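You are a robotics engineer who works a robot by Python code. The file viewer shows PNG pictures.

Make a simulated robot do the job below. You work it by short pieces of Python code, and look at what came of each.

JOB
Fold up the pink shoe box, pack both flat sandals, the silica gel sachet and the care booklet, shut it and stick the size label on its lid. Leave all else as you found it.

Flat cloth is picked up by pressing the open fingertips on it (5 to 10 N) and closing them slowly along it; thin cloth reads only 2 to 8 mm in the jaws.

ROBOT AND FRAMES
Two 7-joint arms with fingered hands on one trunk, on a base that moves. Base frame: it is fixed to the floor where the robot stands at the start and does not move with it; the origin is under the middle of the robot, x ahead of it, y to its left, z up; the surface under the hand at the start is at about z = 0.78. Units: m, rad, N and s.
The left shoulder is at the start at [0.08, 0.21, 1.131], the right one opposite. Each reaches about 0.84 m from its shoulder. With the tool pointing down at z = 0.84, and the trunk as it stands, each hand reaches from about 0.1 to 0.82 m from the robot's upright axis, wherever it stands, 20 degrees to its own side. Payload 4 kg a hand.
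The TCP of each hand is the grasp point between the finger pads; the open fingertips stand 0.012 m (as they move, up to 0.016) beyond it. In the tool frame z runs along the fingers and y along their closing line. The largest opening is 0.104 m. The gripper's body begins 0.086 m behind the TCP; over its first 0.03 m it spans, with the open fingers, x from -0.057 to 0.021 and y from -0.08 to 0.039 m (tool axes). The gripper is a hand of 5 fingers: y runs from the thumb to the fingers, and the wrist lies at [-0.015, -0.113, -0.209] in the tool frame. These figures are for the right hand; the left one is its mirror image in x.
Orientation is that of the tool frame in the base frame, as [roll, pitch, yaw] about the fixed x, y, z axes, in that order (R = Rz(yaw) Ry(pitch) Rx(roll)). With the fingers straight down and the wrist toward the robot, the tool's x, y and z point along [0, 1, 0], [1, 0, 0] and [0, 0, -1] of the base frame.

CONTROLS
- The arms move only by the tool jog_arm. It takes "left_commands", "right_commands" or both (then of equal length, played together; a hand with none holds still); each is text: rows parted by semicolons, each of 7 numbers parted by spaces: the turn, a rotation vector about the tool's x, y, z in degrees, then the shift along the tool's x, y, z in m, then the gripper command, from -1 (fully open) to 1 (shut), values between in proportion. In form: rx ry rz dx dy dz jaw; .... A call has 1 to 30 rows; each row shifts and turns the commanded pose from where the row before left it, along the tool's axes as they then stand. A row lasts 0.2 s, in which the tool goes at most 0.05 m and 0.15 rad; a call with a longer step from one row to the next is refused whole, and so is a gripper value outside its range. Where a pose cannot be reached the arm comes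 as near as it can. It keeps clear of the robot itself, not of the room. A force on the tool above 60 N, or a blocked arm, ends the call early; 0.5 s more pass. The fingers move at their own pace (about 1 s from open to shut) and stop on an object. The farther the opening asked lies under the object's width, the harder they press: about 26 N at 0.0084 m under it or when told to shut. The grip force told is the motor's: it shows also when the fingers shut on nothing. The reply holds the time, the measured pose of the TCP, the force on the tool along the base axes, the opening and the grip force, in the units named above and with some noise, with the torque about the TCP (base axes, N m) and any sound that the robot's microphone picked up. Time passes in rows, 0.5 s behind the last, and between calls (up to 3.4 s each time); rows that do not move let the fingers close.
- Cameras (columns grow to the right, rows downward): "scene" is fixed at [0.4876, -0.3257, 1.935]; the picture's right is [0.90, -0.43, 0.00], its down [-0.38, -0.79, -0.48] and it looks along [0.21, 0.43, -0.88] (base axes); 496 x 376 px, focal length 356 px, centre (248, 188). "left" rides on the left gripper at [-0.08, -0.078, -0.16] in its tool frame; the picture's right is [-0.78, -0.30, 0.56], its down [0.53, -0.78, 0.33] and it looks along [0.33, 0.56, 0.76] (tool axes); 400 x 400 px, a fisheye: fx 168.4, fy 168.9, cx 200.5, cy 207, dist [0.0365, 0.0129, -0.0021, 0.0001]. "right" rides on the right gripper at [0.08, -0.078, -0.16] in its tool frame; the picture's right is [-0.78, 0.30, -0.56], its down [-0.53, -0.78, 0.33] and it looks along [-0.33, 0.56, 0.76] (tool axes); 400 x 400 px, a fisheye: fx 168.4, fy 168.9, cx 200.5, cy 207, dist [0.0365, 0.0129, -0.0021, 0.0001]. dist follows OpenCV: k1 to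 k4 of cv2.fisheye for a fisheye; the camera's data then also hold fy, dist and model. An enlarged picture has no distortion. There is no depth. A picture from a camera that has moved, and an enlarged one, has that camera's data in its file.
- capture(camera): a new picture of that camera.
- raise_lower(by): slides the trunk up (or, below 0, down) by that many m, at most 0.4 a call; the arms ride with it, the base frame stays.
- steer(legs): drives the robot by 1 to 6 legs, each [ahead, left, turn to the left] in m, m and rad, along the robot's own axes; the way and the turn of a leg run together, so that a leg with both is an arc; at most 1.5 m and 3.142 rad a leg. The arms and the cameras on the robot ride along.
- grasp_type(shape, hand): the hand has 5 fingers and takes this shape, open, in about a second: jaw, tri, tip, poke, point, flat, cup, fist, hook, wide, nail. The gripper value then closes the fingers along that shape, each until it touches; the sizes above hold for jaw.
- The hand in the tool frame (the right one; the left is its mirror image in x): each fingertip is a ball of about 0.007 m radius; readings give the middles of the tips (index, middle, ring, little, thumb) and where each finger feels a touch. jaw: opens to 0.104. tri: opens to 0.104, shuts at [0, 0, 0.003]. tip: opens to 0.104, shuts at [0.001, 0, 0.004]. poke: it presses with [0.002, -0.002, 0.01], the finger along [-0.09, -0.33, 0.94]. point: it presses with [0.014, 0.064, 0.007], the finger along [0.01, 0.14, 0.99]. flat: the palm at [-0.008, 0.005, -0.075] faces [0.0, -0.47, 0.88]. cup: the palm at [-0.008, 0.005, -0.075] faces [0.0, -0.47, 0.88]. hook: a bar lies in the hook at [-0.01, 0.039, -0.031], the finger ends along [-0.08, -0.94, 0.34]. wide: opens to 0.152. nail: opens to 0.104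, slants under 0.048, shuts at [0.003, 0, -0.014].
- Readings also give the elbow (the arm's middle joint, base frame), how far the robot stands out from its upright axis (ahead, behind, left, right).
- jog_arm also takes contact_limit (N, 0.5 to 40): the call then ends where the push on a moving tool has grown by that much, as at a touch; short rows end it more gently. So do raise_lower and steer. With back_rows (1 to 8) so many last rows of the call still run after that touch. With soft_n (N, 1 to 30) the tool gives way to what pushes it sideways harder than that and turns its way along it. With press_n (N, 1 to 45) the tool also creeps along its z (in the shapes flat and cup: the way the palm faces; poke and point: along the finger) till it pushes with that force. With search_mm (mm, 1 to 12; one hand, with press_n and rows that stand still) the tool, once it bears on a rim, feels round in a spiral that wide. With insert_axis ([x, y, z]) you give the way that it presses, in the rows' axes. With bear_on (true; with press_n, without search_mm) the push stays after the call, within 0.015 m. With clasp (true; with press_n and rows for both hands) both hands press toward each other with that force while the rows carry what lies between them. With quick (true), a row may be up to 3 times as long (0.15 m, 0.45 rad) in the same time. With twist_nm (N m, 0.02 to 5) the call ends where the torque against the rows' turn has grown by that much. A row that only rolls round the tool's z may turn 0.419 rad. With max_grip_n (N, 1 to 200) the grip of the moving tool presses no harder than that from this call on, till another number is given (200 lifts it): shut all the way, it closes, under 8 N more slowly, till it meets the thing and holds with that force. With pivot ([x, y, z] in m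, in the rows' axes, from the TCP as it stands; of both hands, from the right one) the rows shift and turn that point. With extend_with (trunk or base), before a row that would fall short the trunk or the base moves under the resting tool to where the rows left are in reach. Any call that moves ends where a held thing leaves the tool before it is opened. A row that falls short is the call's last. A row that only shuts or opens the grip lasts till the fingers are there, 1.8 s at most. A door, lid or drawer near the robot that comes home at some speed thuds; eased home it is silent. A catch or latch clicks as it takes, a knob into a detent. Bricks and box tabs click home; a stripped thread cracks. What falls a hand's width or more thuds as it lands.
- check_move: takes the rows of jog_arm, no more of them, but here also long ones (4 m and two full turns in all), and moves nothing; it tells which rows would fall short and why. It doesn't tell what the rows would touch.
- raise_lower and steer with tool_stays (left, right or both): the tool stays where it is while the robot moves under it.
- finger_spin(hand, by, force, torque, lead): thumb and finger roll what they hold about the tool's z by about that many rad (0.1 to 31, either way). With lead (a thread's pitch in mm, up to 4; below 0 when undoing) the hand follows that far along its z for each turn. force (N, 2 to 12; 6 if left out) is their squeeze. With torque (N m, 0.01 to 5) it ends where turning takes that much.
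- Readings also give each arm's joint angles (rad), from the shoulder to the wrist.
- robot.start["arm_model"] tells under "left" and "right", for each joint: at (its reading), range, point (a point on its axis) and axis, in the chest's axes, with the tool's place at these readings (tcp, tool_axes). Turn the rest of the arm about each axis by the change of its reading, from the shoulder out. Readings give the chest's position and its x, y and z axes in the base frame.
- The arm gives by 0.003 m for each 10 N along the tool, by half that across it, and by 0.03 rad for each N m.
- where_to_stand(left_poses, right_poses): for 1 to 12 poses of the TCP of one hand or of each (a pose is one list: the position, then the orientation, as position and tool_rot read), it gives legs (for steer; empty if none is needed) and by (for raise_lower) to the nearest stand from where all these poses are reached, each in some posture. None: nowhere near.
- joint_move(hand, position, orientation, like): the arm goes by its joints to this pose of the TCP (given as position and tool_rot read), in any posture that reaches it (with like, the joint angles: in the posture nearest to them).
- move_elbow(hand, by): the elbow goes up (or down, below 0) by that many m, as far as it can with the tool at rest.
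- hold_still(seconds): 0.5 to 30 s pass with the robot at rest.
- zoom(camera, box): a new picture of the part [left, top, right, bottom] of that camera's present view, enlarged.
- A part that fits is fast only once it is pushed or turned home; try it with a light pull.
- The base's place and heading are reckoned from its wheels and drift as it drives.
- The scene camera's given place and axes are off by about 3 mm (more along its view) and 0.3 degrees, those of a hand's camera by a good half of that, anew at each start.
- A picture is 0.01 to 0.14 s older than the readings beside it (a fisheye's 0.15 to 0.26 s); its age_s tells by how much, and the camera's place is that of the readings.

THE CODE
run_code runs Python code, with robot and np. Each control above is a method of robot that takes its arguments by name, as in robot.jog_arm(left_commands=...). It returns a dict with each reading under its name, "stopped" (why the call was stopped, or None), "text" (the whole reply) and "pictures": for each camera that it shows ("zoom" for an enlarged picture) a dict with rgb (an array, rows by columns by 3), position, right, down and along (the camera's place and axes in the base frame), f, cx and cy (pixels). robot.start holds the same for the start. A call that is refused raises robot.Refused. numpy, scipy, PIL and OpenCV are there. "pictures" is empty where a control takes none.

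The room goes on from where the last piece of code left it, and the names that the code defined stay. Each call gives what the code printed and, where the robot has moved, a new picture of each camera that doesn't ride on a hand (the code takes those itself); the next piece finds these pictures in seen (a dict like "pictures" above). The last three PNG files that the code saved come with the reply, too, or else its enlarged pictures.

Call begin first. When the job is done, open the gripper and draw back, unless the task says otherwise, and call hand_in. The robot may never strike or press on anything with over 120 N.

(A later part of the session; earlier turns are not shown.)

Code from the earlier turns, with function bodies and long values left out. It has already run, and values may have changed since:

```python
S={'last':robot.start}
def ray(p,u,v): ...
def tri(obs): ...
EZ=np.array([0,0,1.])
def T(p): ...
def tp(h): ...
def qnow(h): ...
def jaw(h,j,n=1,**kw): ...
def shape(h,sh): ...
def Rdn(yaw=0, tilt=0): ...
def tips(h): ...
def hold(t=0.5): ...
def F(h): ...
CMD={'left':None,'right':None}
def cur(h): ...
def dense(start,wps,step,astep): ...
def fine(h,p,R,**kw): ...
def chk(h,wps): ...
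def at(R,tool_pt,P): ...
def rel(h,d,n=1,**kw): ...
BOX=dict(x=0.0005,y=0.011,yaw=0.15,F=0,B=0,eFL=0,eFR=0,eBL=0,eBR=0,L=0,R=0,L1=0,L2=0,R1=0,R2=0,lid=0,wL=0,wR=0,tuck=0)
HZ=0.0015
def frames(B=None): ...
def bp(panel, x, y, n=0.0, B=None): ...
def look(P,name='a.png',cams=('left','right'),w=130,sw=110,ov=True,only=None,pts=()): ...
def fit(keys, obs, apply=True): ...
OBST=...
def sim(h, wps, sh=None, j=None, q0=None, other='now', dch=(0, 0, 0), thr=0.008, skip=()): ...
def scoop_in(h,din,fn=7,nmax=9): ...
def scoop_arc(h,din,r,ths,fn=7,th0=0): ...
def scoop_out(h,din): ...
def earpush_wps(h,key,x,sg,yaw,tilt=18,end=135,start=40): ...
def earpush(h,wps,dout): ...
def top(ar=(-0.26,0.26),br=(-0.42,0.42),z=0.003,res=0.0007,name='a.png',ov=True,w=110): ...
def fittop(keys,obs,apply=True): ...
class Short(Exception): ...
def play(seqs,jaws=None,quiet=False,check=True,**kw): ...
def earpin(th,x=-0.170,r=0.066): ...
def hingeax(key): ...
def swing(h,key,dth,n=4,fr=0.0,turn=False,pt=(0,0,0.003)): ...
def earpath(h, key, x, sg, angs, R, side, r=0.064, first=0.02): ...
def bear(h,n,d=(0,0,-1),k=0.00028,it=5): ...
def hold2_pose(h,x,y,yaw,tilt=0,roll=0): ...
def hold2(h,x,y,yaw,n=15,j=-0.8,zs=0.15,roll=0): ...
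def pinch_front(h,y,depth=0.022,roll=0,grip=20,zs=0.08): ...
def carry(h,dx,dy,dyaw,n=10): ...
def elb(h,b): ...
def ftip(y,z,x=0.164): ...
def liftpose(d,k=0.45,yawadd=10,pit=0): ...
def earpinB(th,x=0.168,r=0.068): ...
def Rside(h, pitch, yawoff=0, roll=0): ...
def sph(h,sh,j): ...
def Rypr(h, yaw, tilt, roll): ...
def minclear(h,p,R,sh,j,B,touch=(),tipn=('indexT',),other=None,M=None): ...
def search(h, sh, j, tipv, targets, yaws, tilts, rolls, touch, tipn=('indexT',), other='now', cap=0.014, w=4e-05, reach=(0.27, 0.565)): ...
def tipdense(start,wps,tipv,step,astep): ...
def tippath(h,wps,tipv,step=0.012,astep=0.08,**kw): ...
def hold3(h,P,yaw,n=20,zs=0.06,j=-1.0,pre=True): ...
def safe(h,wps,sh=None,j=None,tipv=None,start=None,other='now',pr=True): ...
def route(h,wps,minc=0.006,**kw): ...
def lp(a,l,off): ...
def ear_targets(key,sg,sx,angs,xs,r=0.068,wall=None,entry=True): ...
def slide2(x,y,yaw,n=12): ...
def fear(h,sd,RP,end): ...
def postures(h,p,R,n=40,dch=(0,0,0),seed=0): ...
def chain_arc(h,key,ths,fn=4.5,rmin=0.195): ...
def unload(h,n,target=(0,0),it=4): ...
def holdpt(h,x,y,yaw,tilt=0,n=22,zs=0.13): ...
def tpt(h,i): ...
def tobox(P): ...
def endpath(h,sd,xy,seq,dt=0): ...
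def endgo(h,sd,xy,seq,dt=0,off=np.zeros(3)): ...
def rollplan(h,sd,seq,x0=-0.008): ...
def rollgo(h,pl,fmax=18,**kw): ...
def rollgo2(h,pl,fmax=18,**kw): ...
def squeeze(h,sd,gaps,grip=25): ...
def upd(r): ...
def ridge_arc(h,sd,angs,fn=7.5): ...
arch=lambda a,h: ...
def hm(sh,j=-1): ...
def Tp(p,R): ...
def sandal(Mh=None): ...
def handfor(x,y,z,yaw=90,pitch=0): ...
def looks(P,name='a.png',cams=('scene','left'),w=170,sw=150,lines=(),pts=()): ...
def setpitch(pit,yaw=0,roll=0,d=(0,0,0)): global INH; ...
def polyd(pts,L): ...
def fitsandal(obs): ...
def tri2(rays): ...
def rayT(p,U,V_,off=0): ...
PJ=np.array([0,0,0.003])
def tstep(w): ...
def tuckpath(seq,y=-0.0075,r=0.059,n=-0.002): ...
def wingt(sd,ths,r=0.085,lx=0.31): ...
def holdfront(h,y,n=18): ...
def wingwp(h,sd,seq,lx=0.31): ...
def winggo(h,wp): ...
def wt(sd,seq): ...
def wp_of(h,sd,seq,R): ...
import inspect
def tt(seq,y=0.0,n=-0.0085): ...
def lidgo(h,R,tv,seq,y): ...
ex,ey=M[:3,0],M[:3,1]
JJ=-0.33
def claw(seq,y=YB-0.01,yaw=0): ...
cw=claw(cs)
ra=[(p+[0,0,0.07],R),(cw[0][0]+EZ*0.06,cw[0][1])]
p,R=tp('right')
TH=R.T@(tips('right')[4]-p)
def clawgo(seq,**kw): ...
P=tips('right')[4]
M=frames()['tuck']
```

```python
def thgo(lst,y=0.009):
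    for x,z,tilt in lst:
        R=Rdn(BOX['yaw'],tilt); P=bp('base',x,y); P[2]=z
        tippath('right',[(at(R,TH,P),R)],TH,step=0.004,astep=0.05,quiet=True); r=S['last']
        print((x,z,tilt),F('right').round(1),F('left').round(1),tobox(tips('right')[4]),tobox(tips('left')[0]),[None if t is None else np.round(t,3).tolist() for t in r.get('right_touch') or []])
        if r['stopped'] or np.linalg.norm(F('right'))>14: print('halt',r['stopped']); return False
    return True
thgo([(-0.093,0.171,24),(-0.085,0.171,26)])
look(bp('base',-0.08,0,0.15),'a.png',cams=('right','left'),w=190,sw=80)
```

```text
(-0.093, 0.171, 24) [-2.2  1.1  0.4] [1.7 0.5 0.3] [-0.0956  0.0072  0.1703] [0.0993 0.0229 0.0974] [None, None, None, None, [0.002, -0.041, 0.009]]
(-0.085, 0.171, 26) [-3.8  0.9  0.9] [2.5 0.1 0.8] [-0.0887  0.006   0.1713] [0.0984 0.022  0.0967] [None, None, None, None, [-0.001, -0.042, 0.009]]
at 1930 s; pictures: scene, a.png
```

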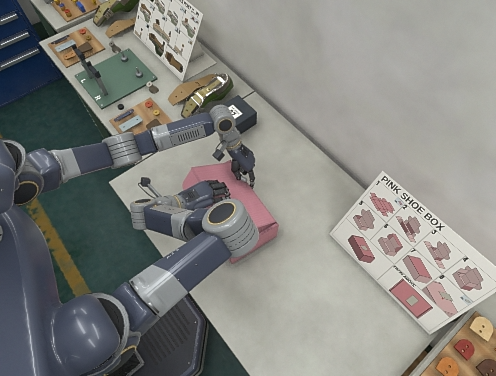

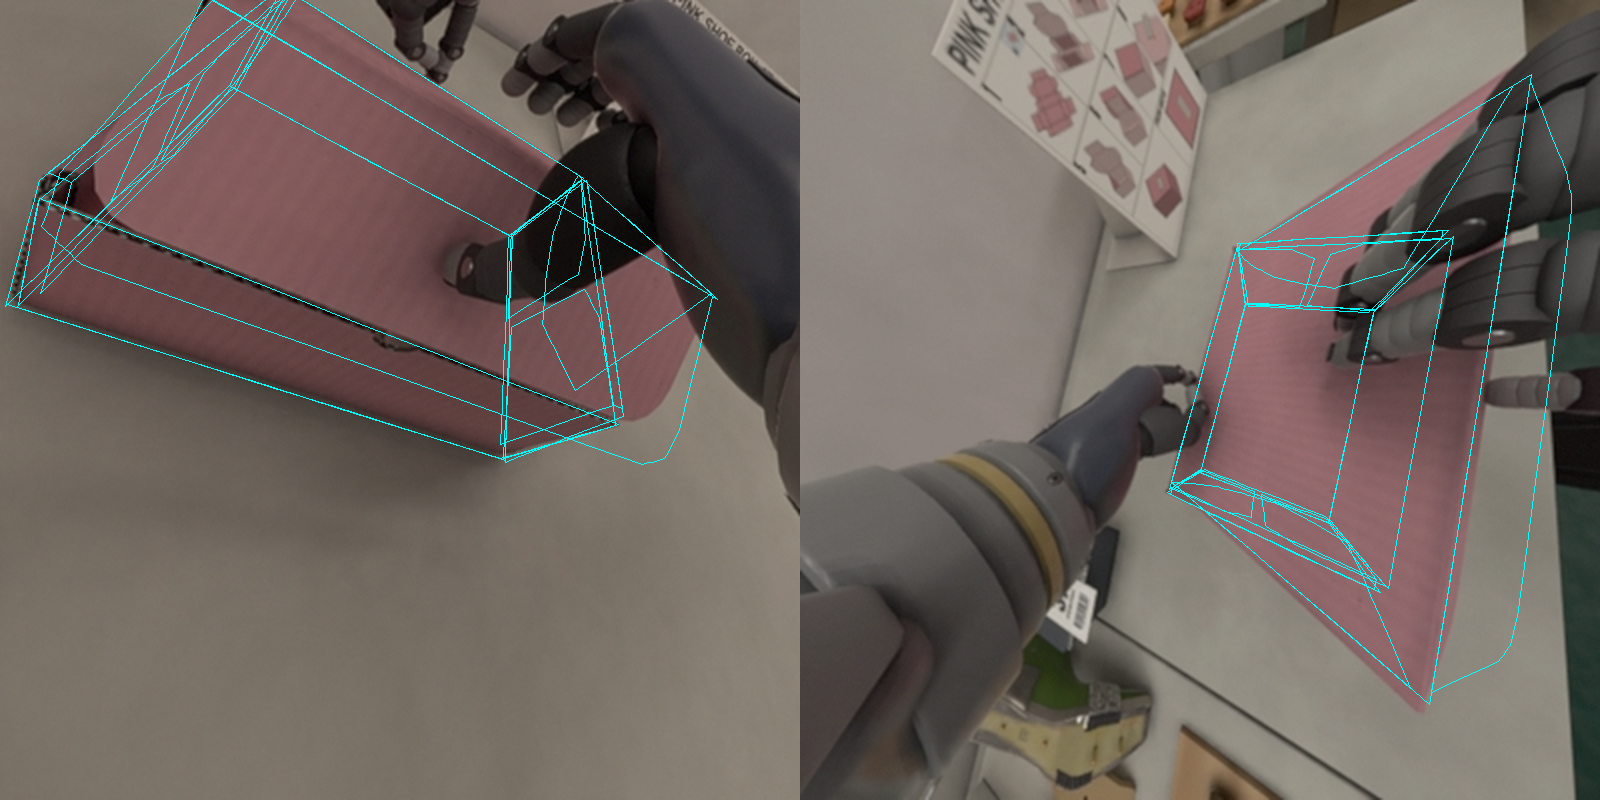

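```python
fit(['B','lid','tuck'],[('left','lid',0.3725,0.135,1420,710),('right','tuck',0.453,-0.113,620,420),('right','tuck',0.453,0.113,113,222),('left','lid',0.1985,0.135,1172,487),('left','lid',0.1985,-0.135,1238,250)])
P=tips('right')[4]; M=frames()['tuck']; print('tip in tuck',(M[:3,:3].T@(P-M[:3,3]))-[0.3725,0,HZ]); print(tobox(bp('tuck',0.453,0)))
thgo([(-0.080,0.169,28),(-0.076,0.166,29)])
look(bp('base',-0.08,0,0.15),'a.png',cams=('right','left'),w=190,sw=80)
```

```text
{'B': np.float64(88.7003), 'lid': np.float64(60.5849), 'tuck': np.float64(82.1585)} resid [ 2. -0.  2.  4. 10.  5. -2. -6. -4.  3.]
tip in tuck [ 0.0413  0.006  -0.0069]
[-0.1078 -0.      0.1364]
(-0.08, 0.169, 28) [-4.2  1.2  1.5] [2.9 0.1 1.2] [-0.0825  0.0066  0.1698] [0.0989 0.0216 0.0977] [None, None, None, None, [0.0, -0.039, 0.008]]
  !! right off by [-0.0047 -0.003  -0.0006] 0.003 F [-4.7  0.4  1.8]
(-0.076, 0.166, 29) [-4.7  0.4  1.8] [ 3.6 -1.4 -1.2] [-0.0798  0.0059  0.1658] [0.0991 0.0215 0.0974] [None, None, None, None, [-0.0, -0.04, 0.008]]
at 1931 s; pictures: scene, a.png
```

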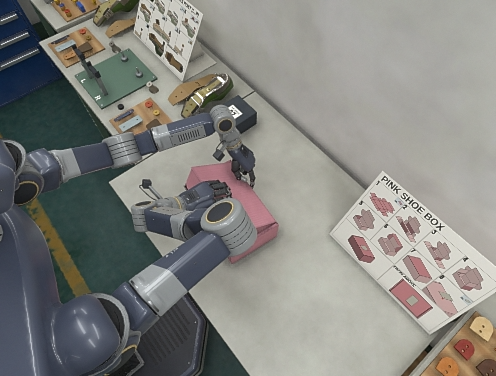

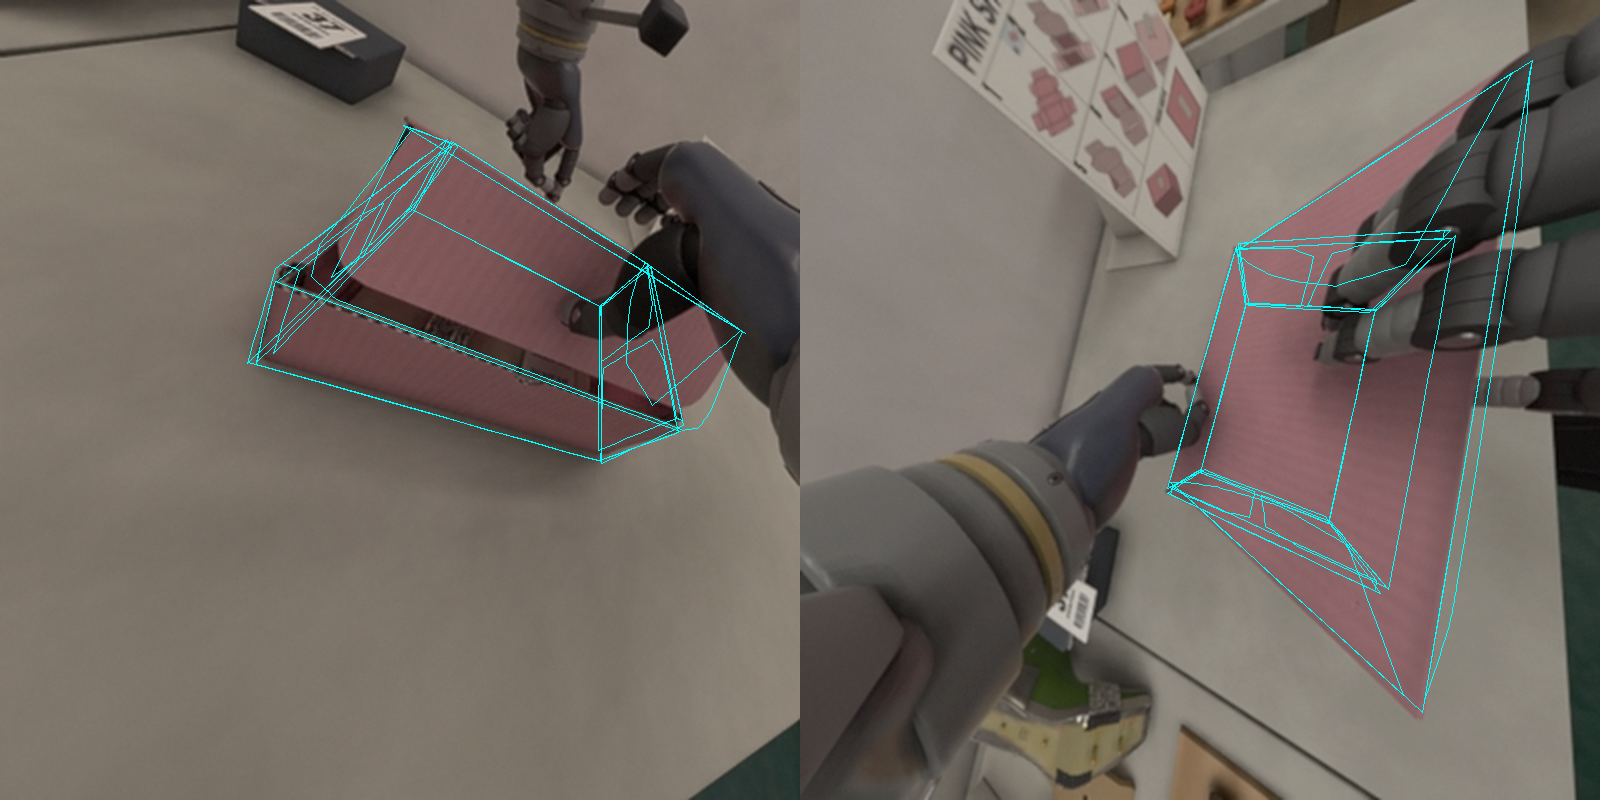

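```python
fit(['B','lid','tuck','F'],[('left','lid',0.3725,0.135,1418,716),('right','tuck',0.453,-0.113,672,405),('right','tuck',0.453,0.113,355,281),('right','lid',0.3725,0.135,407,122),('left','lid',0.1985,0.135,1171,487),('left','lid',0.1985,-0.135,1238,250),('right','F',-0.197,0.143,276,286),('right','F',-0.197,-0.143,678,433)])
P=tips('right')[4]; M=frames()['tuck']; print('tip in tuck',(M[:3,:3].T@(P-M[:3,3]))-[0.3725,0,HZ]); print(tobox(bp('tuck',0.453,0)),tobox(bp('F',-0.197,0)))
```

```text
{'B': np.float64(88.3161), 'lid': np.float64(60.2955), 'tuck': np.float64(94.7104), 'F': np.float64(86.6326)} resid [ 2. -0. -0.  3.  3. -0. -0. -1. -2. -6. -4.  3. -2. -3.  2. -0.]
tip in tuck [ 0.0422  0.0059 -0.0056]
[-0.092   0.      0.1291] [-0.0958 -0.      0.1088]
at 1931 s; pictures: none, as the robot has not moved
```

```python
lst=[]
for th,lam_,r_ in [(100,61,0.0415),(101,65,0.041),(101,69,0.0405)]:
    B=dict(BOX); B.update(tuck=th,lid=lam_); P=tobox(bp('tuck',0.3725+r_,0,-0.0058,B)); print(P,tobox(bp('tuck',0.453,0,0,B))); lst.append((round(P[0]+0.0038,4),round(P[2],4),29))
thgo(lst)
look(bp('base',-0.08,0,0.13),'a.png',cams=('right','left'),w=170,sw=80)
```

```text
[-0.077   0.      0.1625] [-0.0854  0.      0.1239]
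[-0.0794  0.      0.1507] [-0.0845  0.      0.1111]
[-0.0817  0.      0.1391] [-0.0841  0.      0.0987]
(np.float64(-0.0732), np.float64(0.1625), 29) [-4.1  1.7  2. ] [ 3.9  0.3 -0.3] [-0.0752  0.0062  0.1639] [0.0993 0.0216 0.0975] [None, None, None, None, [-0.0, -0.038, 0.008]]
(np.float64(-0.0756), np.float64(0.1507), 29) [-4.   0.7  1.4] [2.9 0.5 0.3] [-0.0769  0.0072  0.1517] [0.0995 0.0218 0.0977] [None, None, None, None, [0.001, -0.038, 0.007]]
(np.float64(-0.0779), np.float64(0.1391), 29) [-3.2  0.6  1.4] [ 3.5 -1.5 -0.6] [-0.0802  0.0077  0.1382] [0.0995 0.0215 0.0974] [None, None, None, None, [0.001, -0.038, 0.007]]
at 1934 s; pictures: scene, a.png
```

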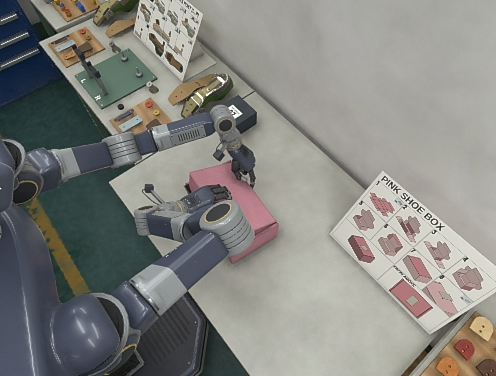

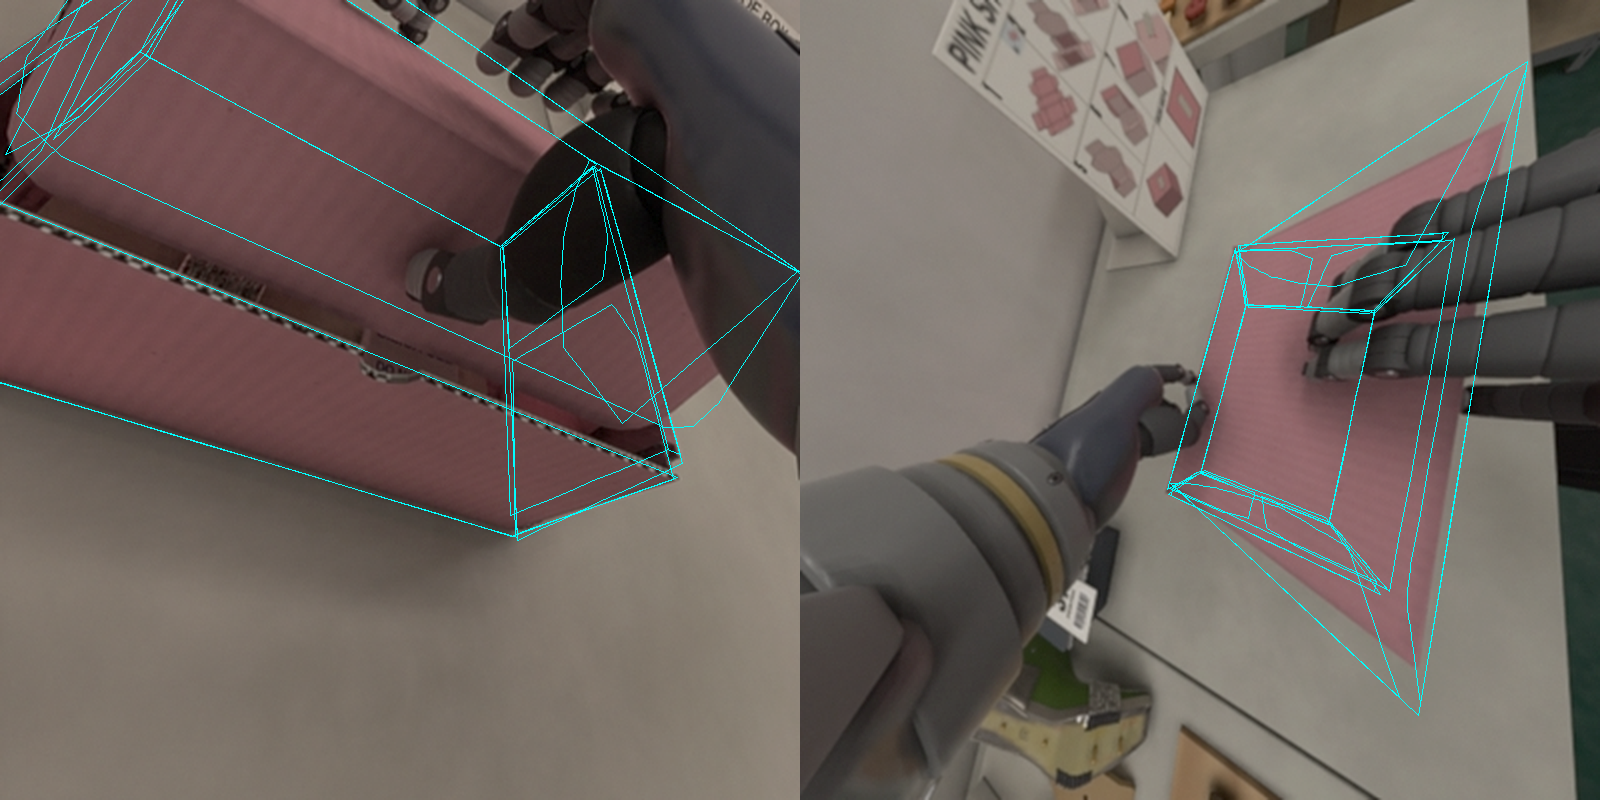

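```python
lst=[]
for th,lam_,r_ in [(99,73,0.0405),(97,75.5,0.0405)]:
    B=dict(BOX); B.update(tuck=th,lid=lam_); P=tobox(bp('tuck',0.3725+r_,0,-0.0058,B)); print(P,tobox(bp('tuck',0.453,0,0,B))); lst.append((round(P[0]+0.002,4),round(P[2],4),27))
thgo(lst); z=lst[-1][1]
thgo([(-0.092,z,26),(-0.10,z+0.001,24)])
look(bp('base',-0.08,0,0.11),'a.png',cams=('right','left'),w=190,sw=80)
```

```text
[-0.0847 -0.      0.1272] [-0.0857 -0.      0.0868]
[-0.0866 -0.      0.1199] [-0.0872  0.      0.0795]
(np.float64(-0.0827), np.float64(0.1272), 27) [-2.1 -0.3  1.8] [ 3.1 -1.4  0.1] [-0.0817  0.0071  0.1281] [0.0988 0.0222 0.097 ] [None, None, None, None, [0.0, -0.036, 0.006]]
(np.float64(-0.0846), np.float64(0.1199), 27) [-2.1 -0.3  0.9] [ 3.4 -0.1  0.3] [-0.0855  0.0078  0.1208] [0.0986 0.0221 0.097 ] [None, None, None, None, [-0.0, -0.037, 0.007]]
(-0.092, np.float64(0.1199), 26) [0.1 0.6 0.2] [ 1.6 -0.5  0.9] [-0.0907  0.007   0.122 ] [0.0982 0.0223 0.0968] []
(-0.1, np.float64(0.12090000000000001), 24) [ 0.1 -0.   0.1] [0.8 0.4 0.4] [-0.1004  0.0067  0.1206] [0.0978 0.0216 0.0973] [None, [-0.011, 0.038, 0.009], None, None, None]
at 1939 s; pictures: scene, a.png
```

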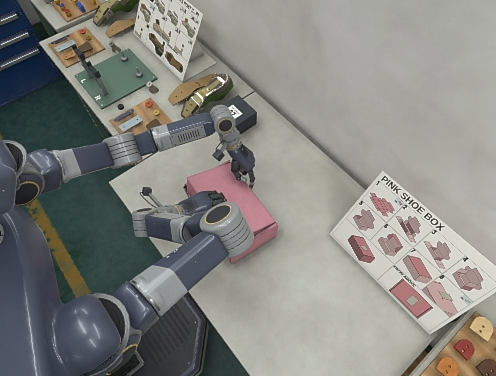

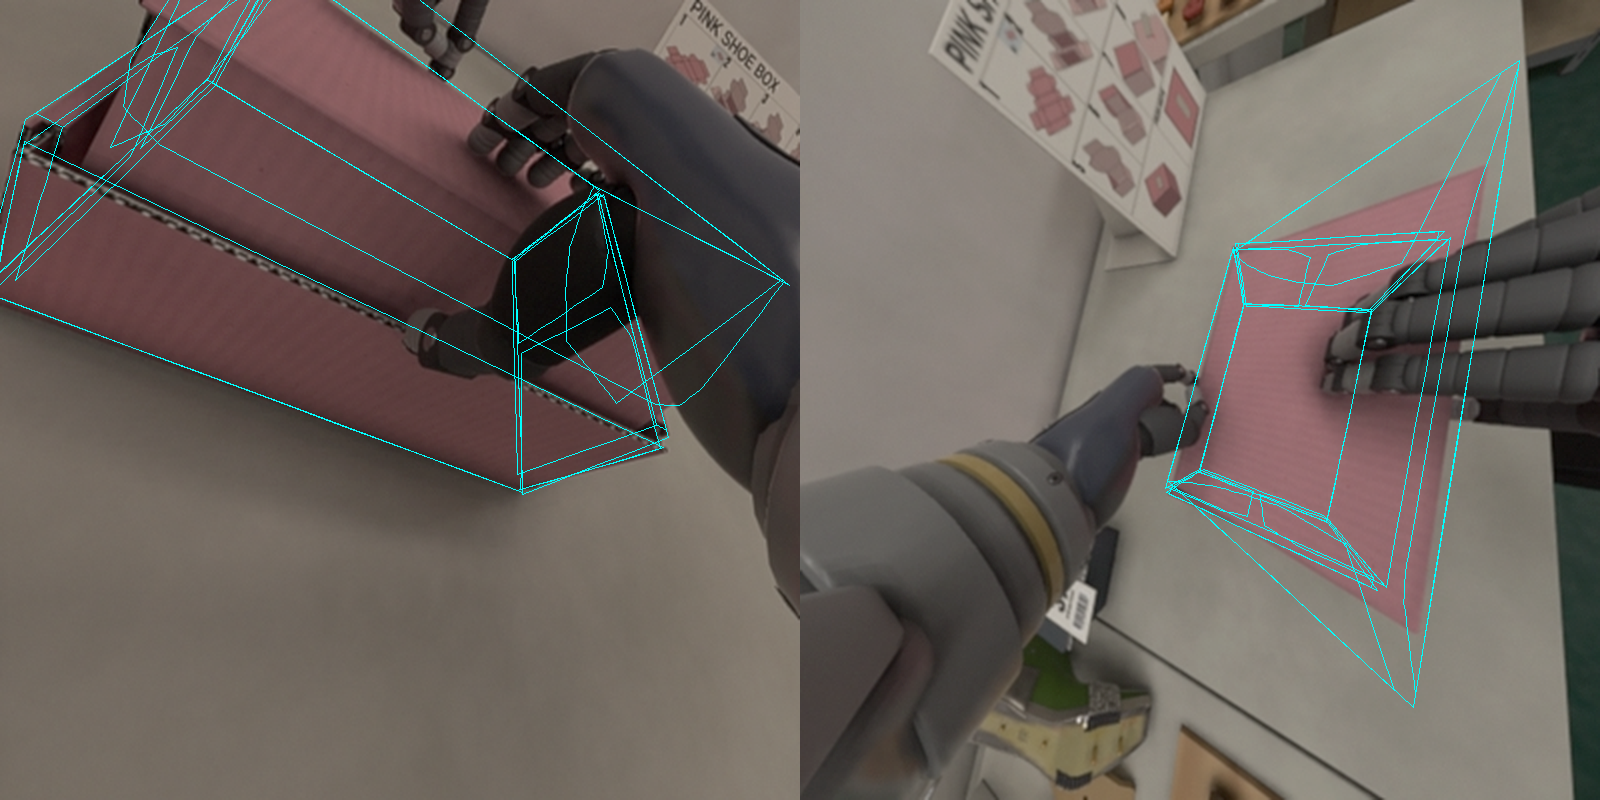

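```python
BOX.update(lid=77.5,tuck=88,F=85.5)
rel('left',ex*0.012,2); rel('left',EZ*0.06+ex*0.01,4)
p,R=tp('right'); MT=R.T@(tips('right')[1]-p); print(MT,tobox(tips('right')[1]))
def lidp(lam_,lx=0.34,y=-0.002,n=-0.0085,tilt=22):
    ch={'lid':lam_}; B=dict(BOX); B.update(ch); R=Rdn(BOX['yaw'],tilt); return (at(R,MT,bp('lid',lx,y,n,B)),R,ch)
ws=[lidp(77.5,n=-0.014),lidp(77.5),lidp(84),lidp(91.7)]
sim('right',ws,thr=0.012,skip=('wL','wR'))
```

```text
[-0.0109  0.0419  0.0039] [-0.0234 -0.0047  0.1532]
[-0.06   0.038  0.147] {'lid': 77.5} q [-0.1  1.4 -2.1  1.8  0.4 -1.7  2.2]  ['lid/middleT 5']
[-0.061  0.038  0.141] {'lid': 77.5} q [-0.   1.2 -2.   1.8  0.3 -1.8  2.1]  ['lid/middleT -1']
[-0.065  0.039  0.126] {'lid': 84} q [ 0.   1.1 -2.   1.7  0.1 -1.8  2.1]  ['lid/middleT -0']
[-0.068  0.039  0.107] {'lid': 91.7} q [ 0.1  1.  -1.9  1.7 -0.  -1.8  2. ]  ['lid/middleT -0']
at 1941 s; pictures: scene
```

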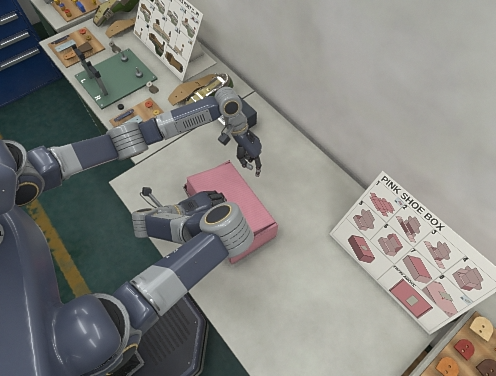

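```python
rel('right',(0,0,0.008),2)
tippath('right',[ws[0][:2]],MT,step=0.008)
def lidstep(lams):
    for l in lams:
        w=lidp(l); tippath('right',[w[:2]],MT,step=0.003,quiet=True); hold(0.5); r=S['last']; BOX.update(w[2])
        print(l,F('right').round(1),tobox(tips('right')[1]),[None if t is None else np.round(t,3).tolist() for t in r.get('right_touch') or []])
        if r['stopped'] or np.linalg.norm(F('right'))>7: print('halt'); break
lidstep([78,82,86,88.5,90.5,91.7])
look(bp('base',-0.03,0,0.11),'a.png',cams=('right','left'),w=190,sw=80,ov=False)
```

```text
78 [0.7 0.1 1.7] [-0.0447 -0.0022  0.1537] [[0.005, 0.038, 0.008], [-0.013, 0.04, 0.011], None, None, None]
82 [ 0.2 -0.4  2.5] [-0.0479 -0.0036  0.144 ] [None, [-0.012, 0.041, 0.012], None, None, None]
86 [ 0.3 -0.5  1.5] [-0.0496 -0.0037  0.1319] [None, [-0.012, 0.042, 0.012], None, None, None]
88.5 [0.6 0.2 0.8] [-0.0495 -0.0024  0.1263] [None, [-0.012, 0.041, 0.012], None, None, None]
90.5 [ 0.2 -0.9  0.9] [-0.0499 -0.0047  0.1224] [None, [-0.011, 0.042, 0.012], None, None, None]
91.7 [0.3 0.2 1.6] [-0.0483 -0.0039  0.1175] [None, [-0.011, 0.042, 0.012], None, None, None]
at 1951 s; pictures: scene, a.png
```

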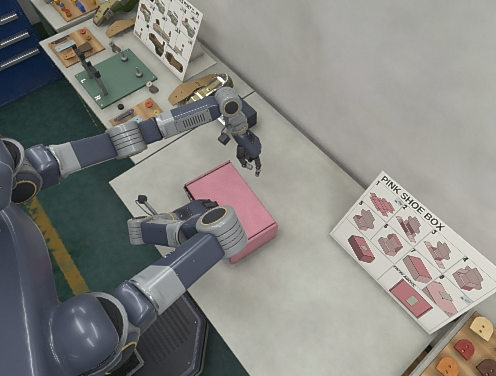

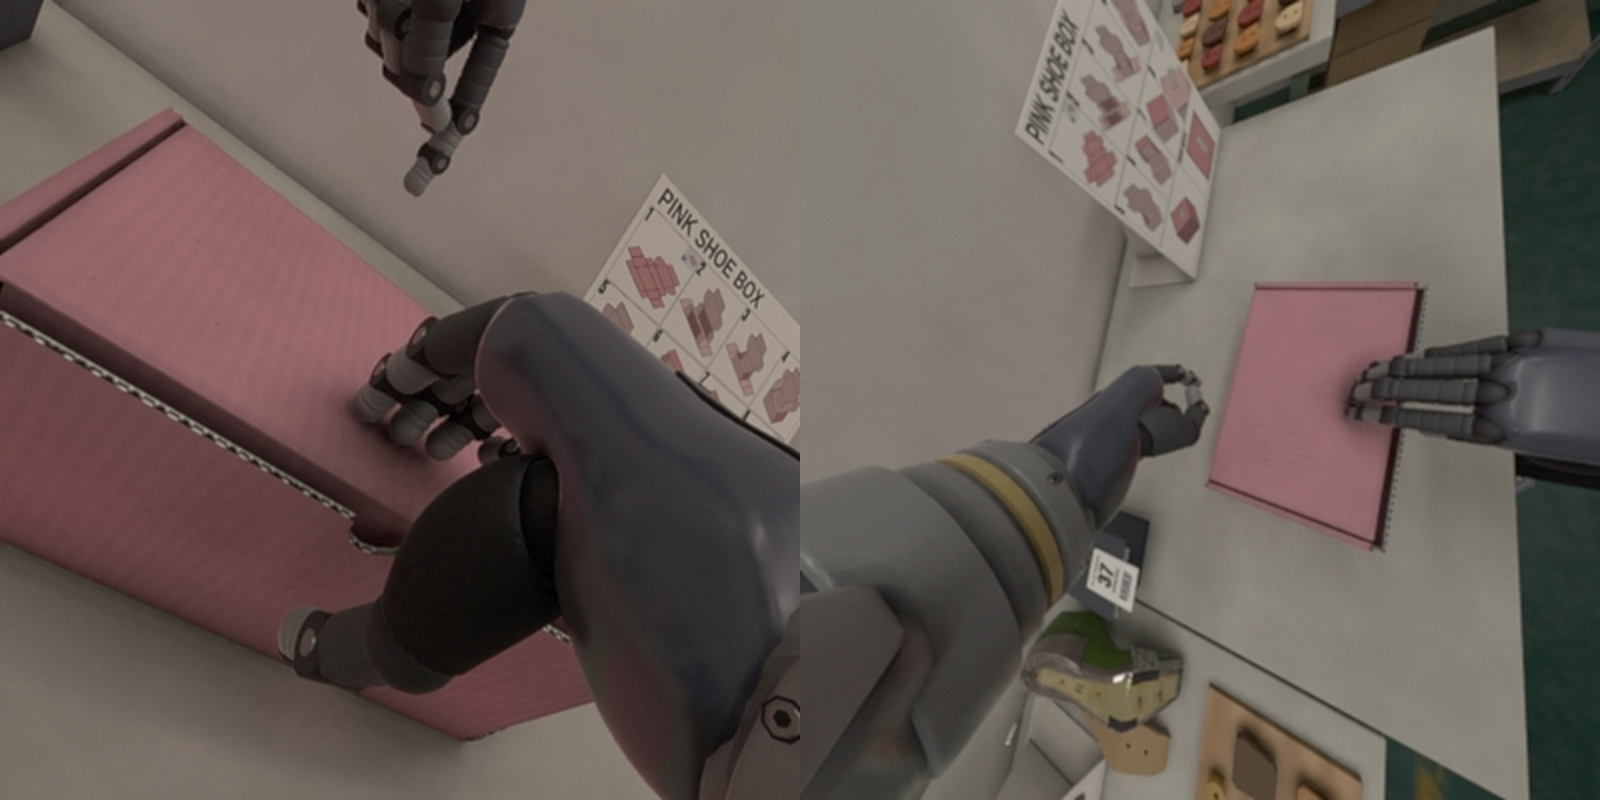

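```python
rel('right',(0,0,0.006),3); hold(0.5); print(F('right'),S['last'].get('right_touch'))
rel('right',(0,0,0.012),3); hold(0.5); print(F('right'),S['last'].get('right_touch'))
rel('right',-ex*0.02+EZ*0.04,4)
BOX.update(tuck=85)
look(bp('base',-0.03,0,0.11),'a.png',cams=('right','left'),w=170,sw=80,ov=False)
look(bp('base',-0.0,0,0.08),'b.png',cams=('scene',),sw=120,only=('lid','F','B','L1','R1','base'))
```

```text
[ 0.292   0.3387 -0.2   ] None
[0.5583 0.1682 0.6   ] None
at 1955 s; pictures: scene, a.png, b.png
```

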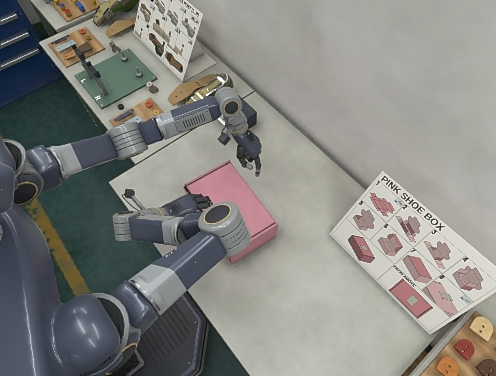

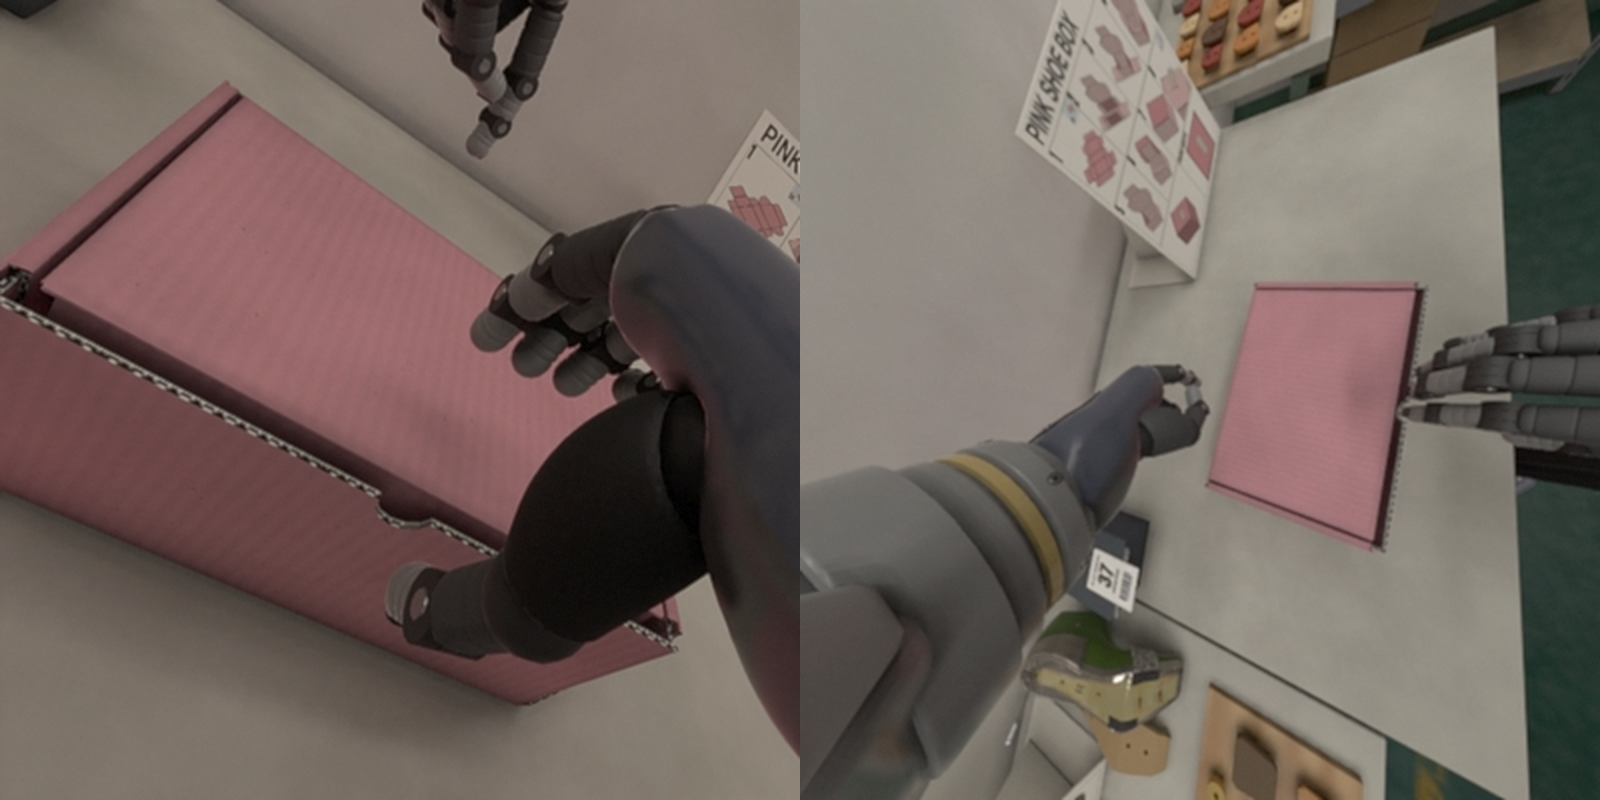

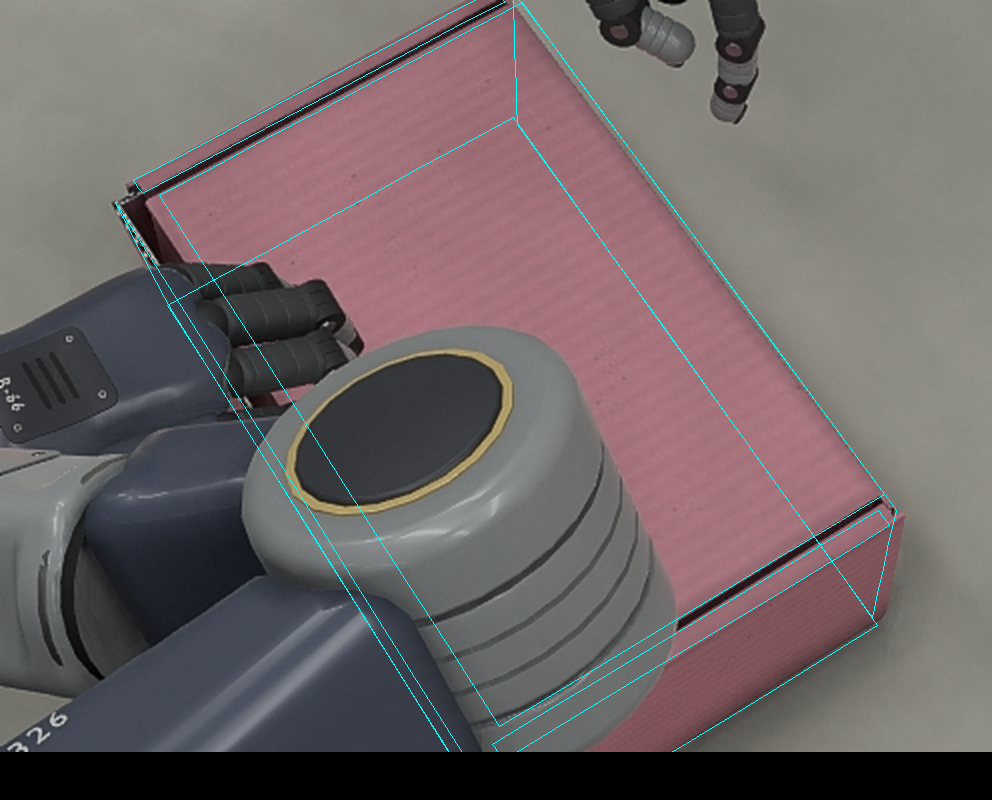

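```python
p,R=tp('right')
R2=Rdn(15,20); w=[(np.array([-0.03,-0.15,0.21]),R2),(np.array([0.0,-0.24,0.22]),R2)]
print(chk('right',dense(cur('right'),w,0.04,0.15))); route('right',w)
print(qnow('right').round(2),T(S['last']['right_elbow']))
p,R=tp('left'); R3=Rypr('left',-10,35,0); w=[(p+[-0.02,0.05,0.03],R),(np.array([0.13,0.33,0.17]),R3)]
sim('left',w); print(chk('left',dense(cur('left'),w,0.04,0.15))); route('left',w)
looks(np.array([0.27,0.345,0.08]),'a.png',cams=('scene','left'),w=80,sw=62)
```

```text
every row is in reach
clear: ['50 F/thumbT', '91 R/thumbT']
[ 0.76  0.21 -0.44  2.03  0.56 -1.31 -0.44] [-0.3923 -0.2379  0.1814]
[0.101 0.134 0.202]  q [ 0.3  1.2 -0.8  0.8  1.1 -1.6 -0.5]  []
[0.13 0.33 0.17]  q [ 1.   0.4 -0.7  1.4  1.  -0.6 -0.7]  []
every row is in reach
clear: ['49 lid/indexT', '68 B/indexT']
at 1964 s; pictures: scene, a.png
```

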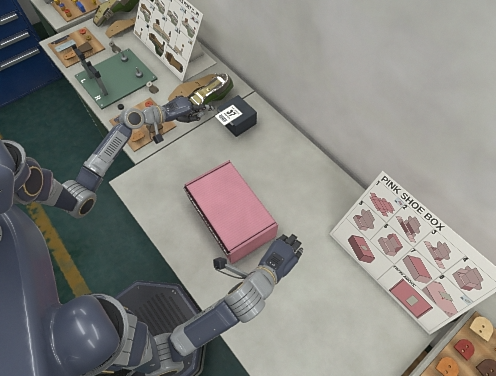

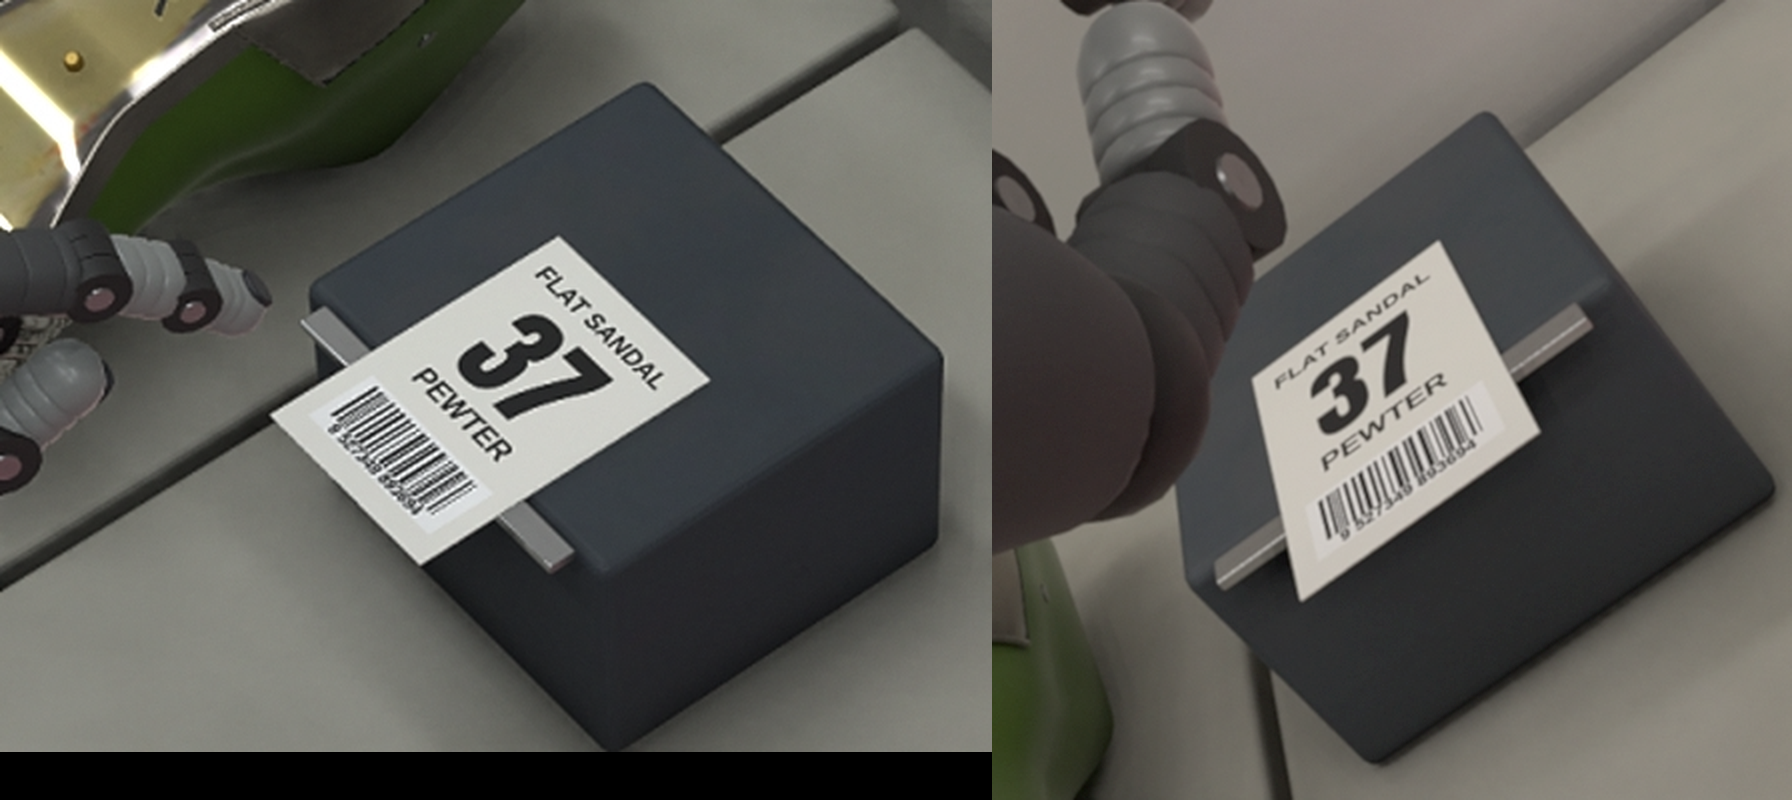

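```python
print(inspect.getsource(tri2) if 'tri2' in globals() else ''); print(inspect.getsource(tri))
ps=S['pics']; o=ps['scene']['rgb'].shape[1]*2
def t2(a,b):
    A=[];bb=[]
    for p,(u,v) in ((ps['scene'],a),(ps['left'],(b[0]-o,b[1]))):
        d=ray(p,u/2,v/2); 
        if isinstance(d,tuple): c,d=d
        else: c=np.array(p['position'])
        d=d/np.linalg.norm(d); Mx=np.eye(3)-np.outer(d,d); A.append(Mx); bb.append(Mx@c)
    X=np.linalg.lstsq(np.vstack(A),np.concatenate(bb),rcond=None)[0]
    return T(X),np.linalg.norm(np.vstack(A)@X-np.concatenate(bb))
LB={}
for k,a,b in [('TL',(558,236),(1251,379)),('TR',(711,380),(1439,240)),('BL',(270,414),(1300,600)),('BR',(421,567),(1541,432)),('barL',(301,322),(1222,583)),('barR',(553,566),(1592,323)),('dFR',(943,355),(1488,112)),('dNR',(603,572),(1609,285)),('dNL',(310,290),(1188,582)),('dNRb',(612,750),(1775,488))]:
    LB[k],e=t2(a,b); print(k,LB[k],round(e,4))
looks(np.array([0.30,-0.45,0.1]),'a.png',cams=('scene','right'),w=90,sw=150)
```

```text
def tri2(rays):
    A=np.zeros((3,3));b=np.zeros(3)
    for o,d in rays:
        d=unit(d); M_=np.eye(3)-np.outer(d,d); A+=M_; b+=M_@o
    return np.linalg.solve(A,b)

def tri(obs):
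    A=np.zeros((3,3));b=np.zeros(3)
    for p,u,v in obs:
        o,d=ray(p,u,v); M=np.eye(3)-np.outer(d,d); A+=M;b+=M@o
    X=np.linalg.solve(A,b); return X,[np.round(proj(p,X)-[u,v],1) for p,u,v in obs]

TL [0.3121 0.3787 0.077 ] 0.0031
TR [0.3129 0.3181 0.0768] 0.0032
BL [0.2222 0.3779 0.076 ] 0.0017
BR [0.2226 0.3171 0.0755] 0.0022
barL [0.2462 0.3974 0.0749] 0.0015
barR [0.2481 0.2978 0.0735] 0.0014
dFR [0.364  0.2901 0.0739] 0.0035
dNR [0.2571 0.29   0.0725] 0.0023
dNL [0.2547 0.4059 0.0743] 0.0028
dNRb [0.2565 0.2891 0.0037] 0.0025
at 1964 s; pictures: a.png
```

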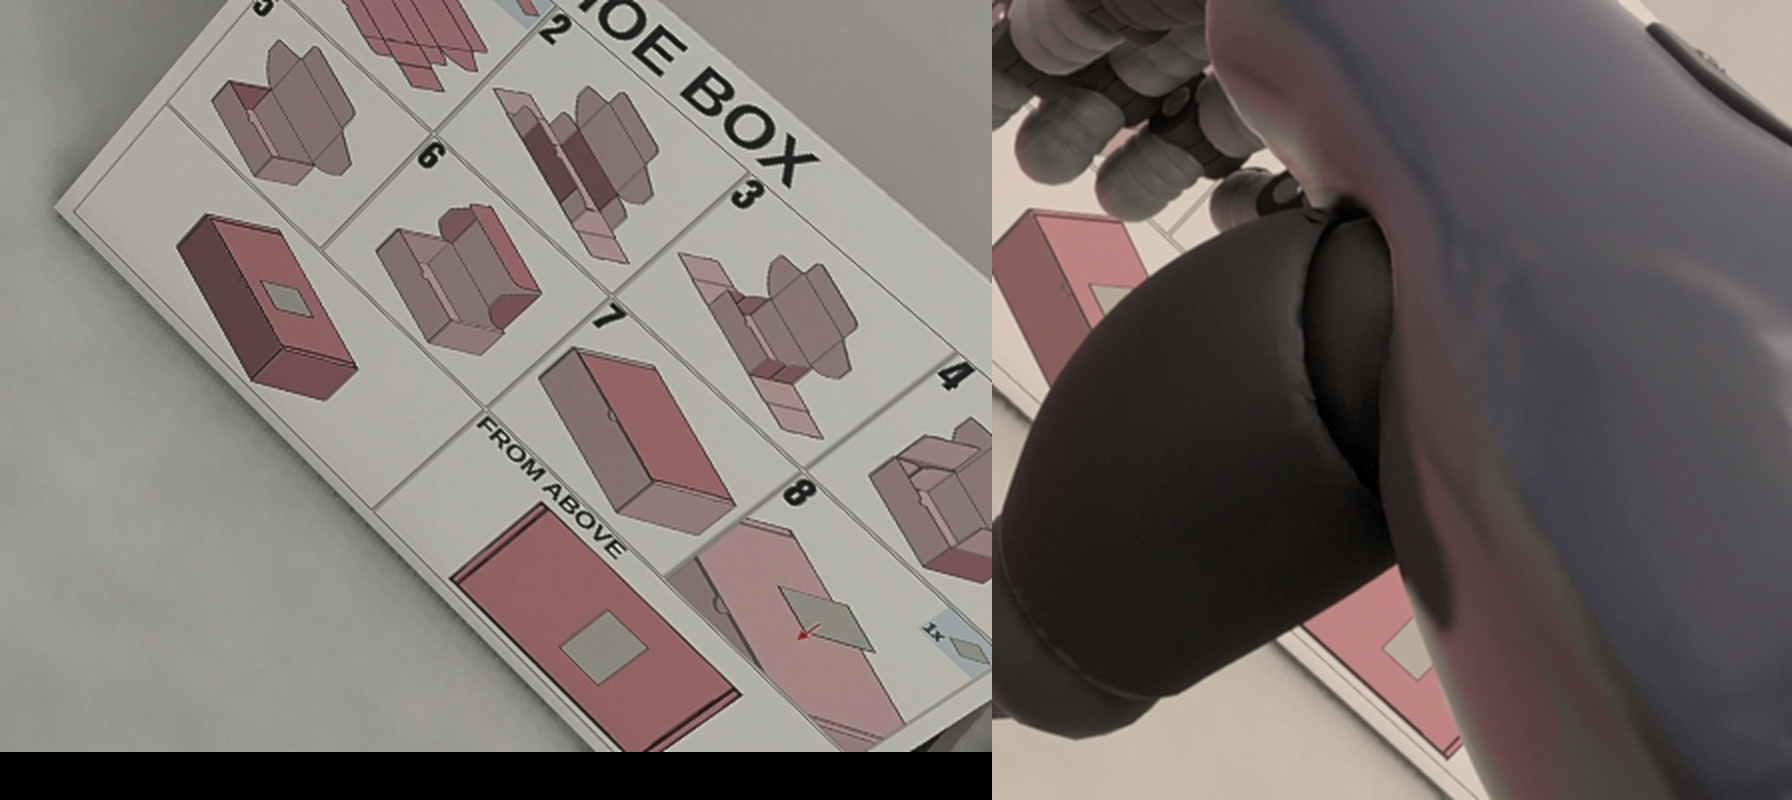

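```python
for s_ in ('jaw','tri'):
    try:
        for j_ in (1,0.6): f=hm(s_,j_); print(s_,j_,'thumb',np.round(f[4],3).tolist(),'index',np.round(f[0],3).tolist())
    except Exception as e: print(s_,e)
r=upd(robot.raise_lower(by=-0.12,tool_stays='both')); print(r['stopped']); CMD['left']=CMD['right']=None
print(qnow('right').round(2), T(r['right_elbow']), qnow('left').round(2), T(r['left_elbow']))
OBST['disp']=([0.254,0.287,0],[0.367,0.409,0.0755]); OBST['bar']=([0.246,0.297,0.071],[0.256,0.398,0.0755])
RL=Rdn(0.4,65); PL=np.array([0.2375,0.3475,0.0757])
pl=at(RL,PJ,PL)
sim('left',[(pl+[-0.05,0,0.03],RL),(pl+[-0.04,0,0],RL),(pl,RL)],sh='jaw',j=0.5,thr=0.03)
```

```text
jaw 1 thumb [[0.002, -0.03, -0.05], [0.0, -0.015, -0.019], [0.0, -0.005, 0.002]] index [[0.007, 0.016, -0.037], [0.007, 0.009, -0.012], [0.007, 0.005, 0.004]]
jaw 0.6 thumb [[0.002, -0.033, -0.051], [0.0, -0.023, -0.019], [0.0, -0.016, 0.002]] index [[0.007, 0.022, -0.037], [0.007, 0.018, -0.012], [0.007, 0.016, 0.004]]
tri 1 thumb [[0.002, -0.03, -0.05], [0.0, -0.015, -0.019], [0.0, -0.005, 0.002]] index [[0.009, 0.016, -0.037], [0.009, 0.009, -0.012], [0.009, 0.005, 0.004]]
tri 0.6 thumb [[0.002, -0.033, -0.051], [0.0, -0.023, -0.019], [0.0, -0.016, 0.002]] index [[0.009, 0.022, -0.037], [0.009, 0.018, -0.012], [0.009, 0.016, 0.004]]
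None
[ 0.7   0.63 -0.38  2.1   0.66 -1.66 -0.11] [-0.2969 -0.3133  0.1074] [ 0.78  0.58 -0.45  1.63  0.77 -0.97 -0.42] [-0.3185  0.3263  0.1002]
[0.185 0.347 0.107]  q [ 0.4  0.4 -0.1  1.2  2.1 -0.4 -2.1]  []
[0.195 0.347 0.077]  q [ 0.2  0.4  0.2  1.   2.2 -0.5 -2.2]  ['table/fore 20']
[0.235 0.347 0.077]  q [ 0.1  0.6  0.4  0.8  2.1 -0.6 -2.3]  ['disp/indexT 11', 'table/fore 20', 'bar/middleT 9']
at 1966 s; pictures: scene
```

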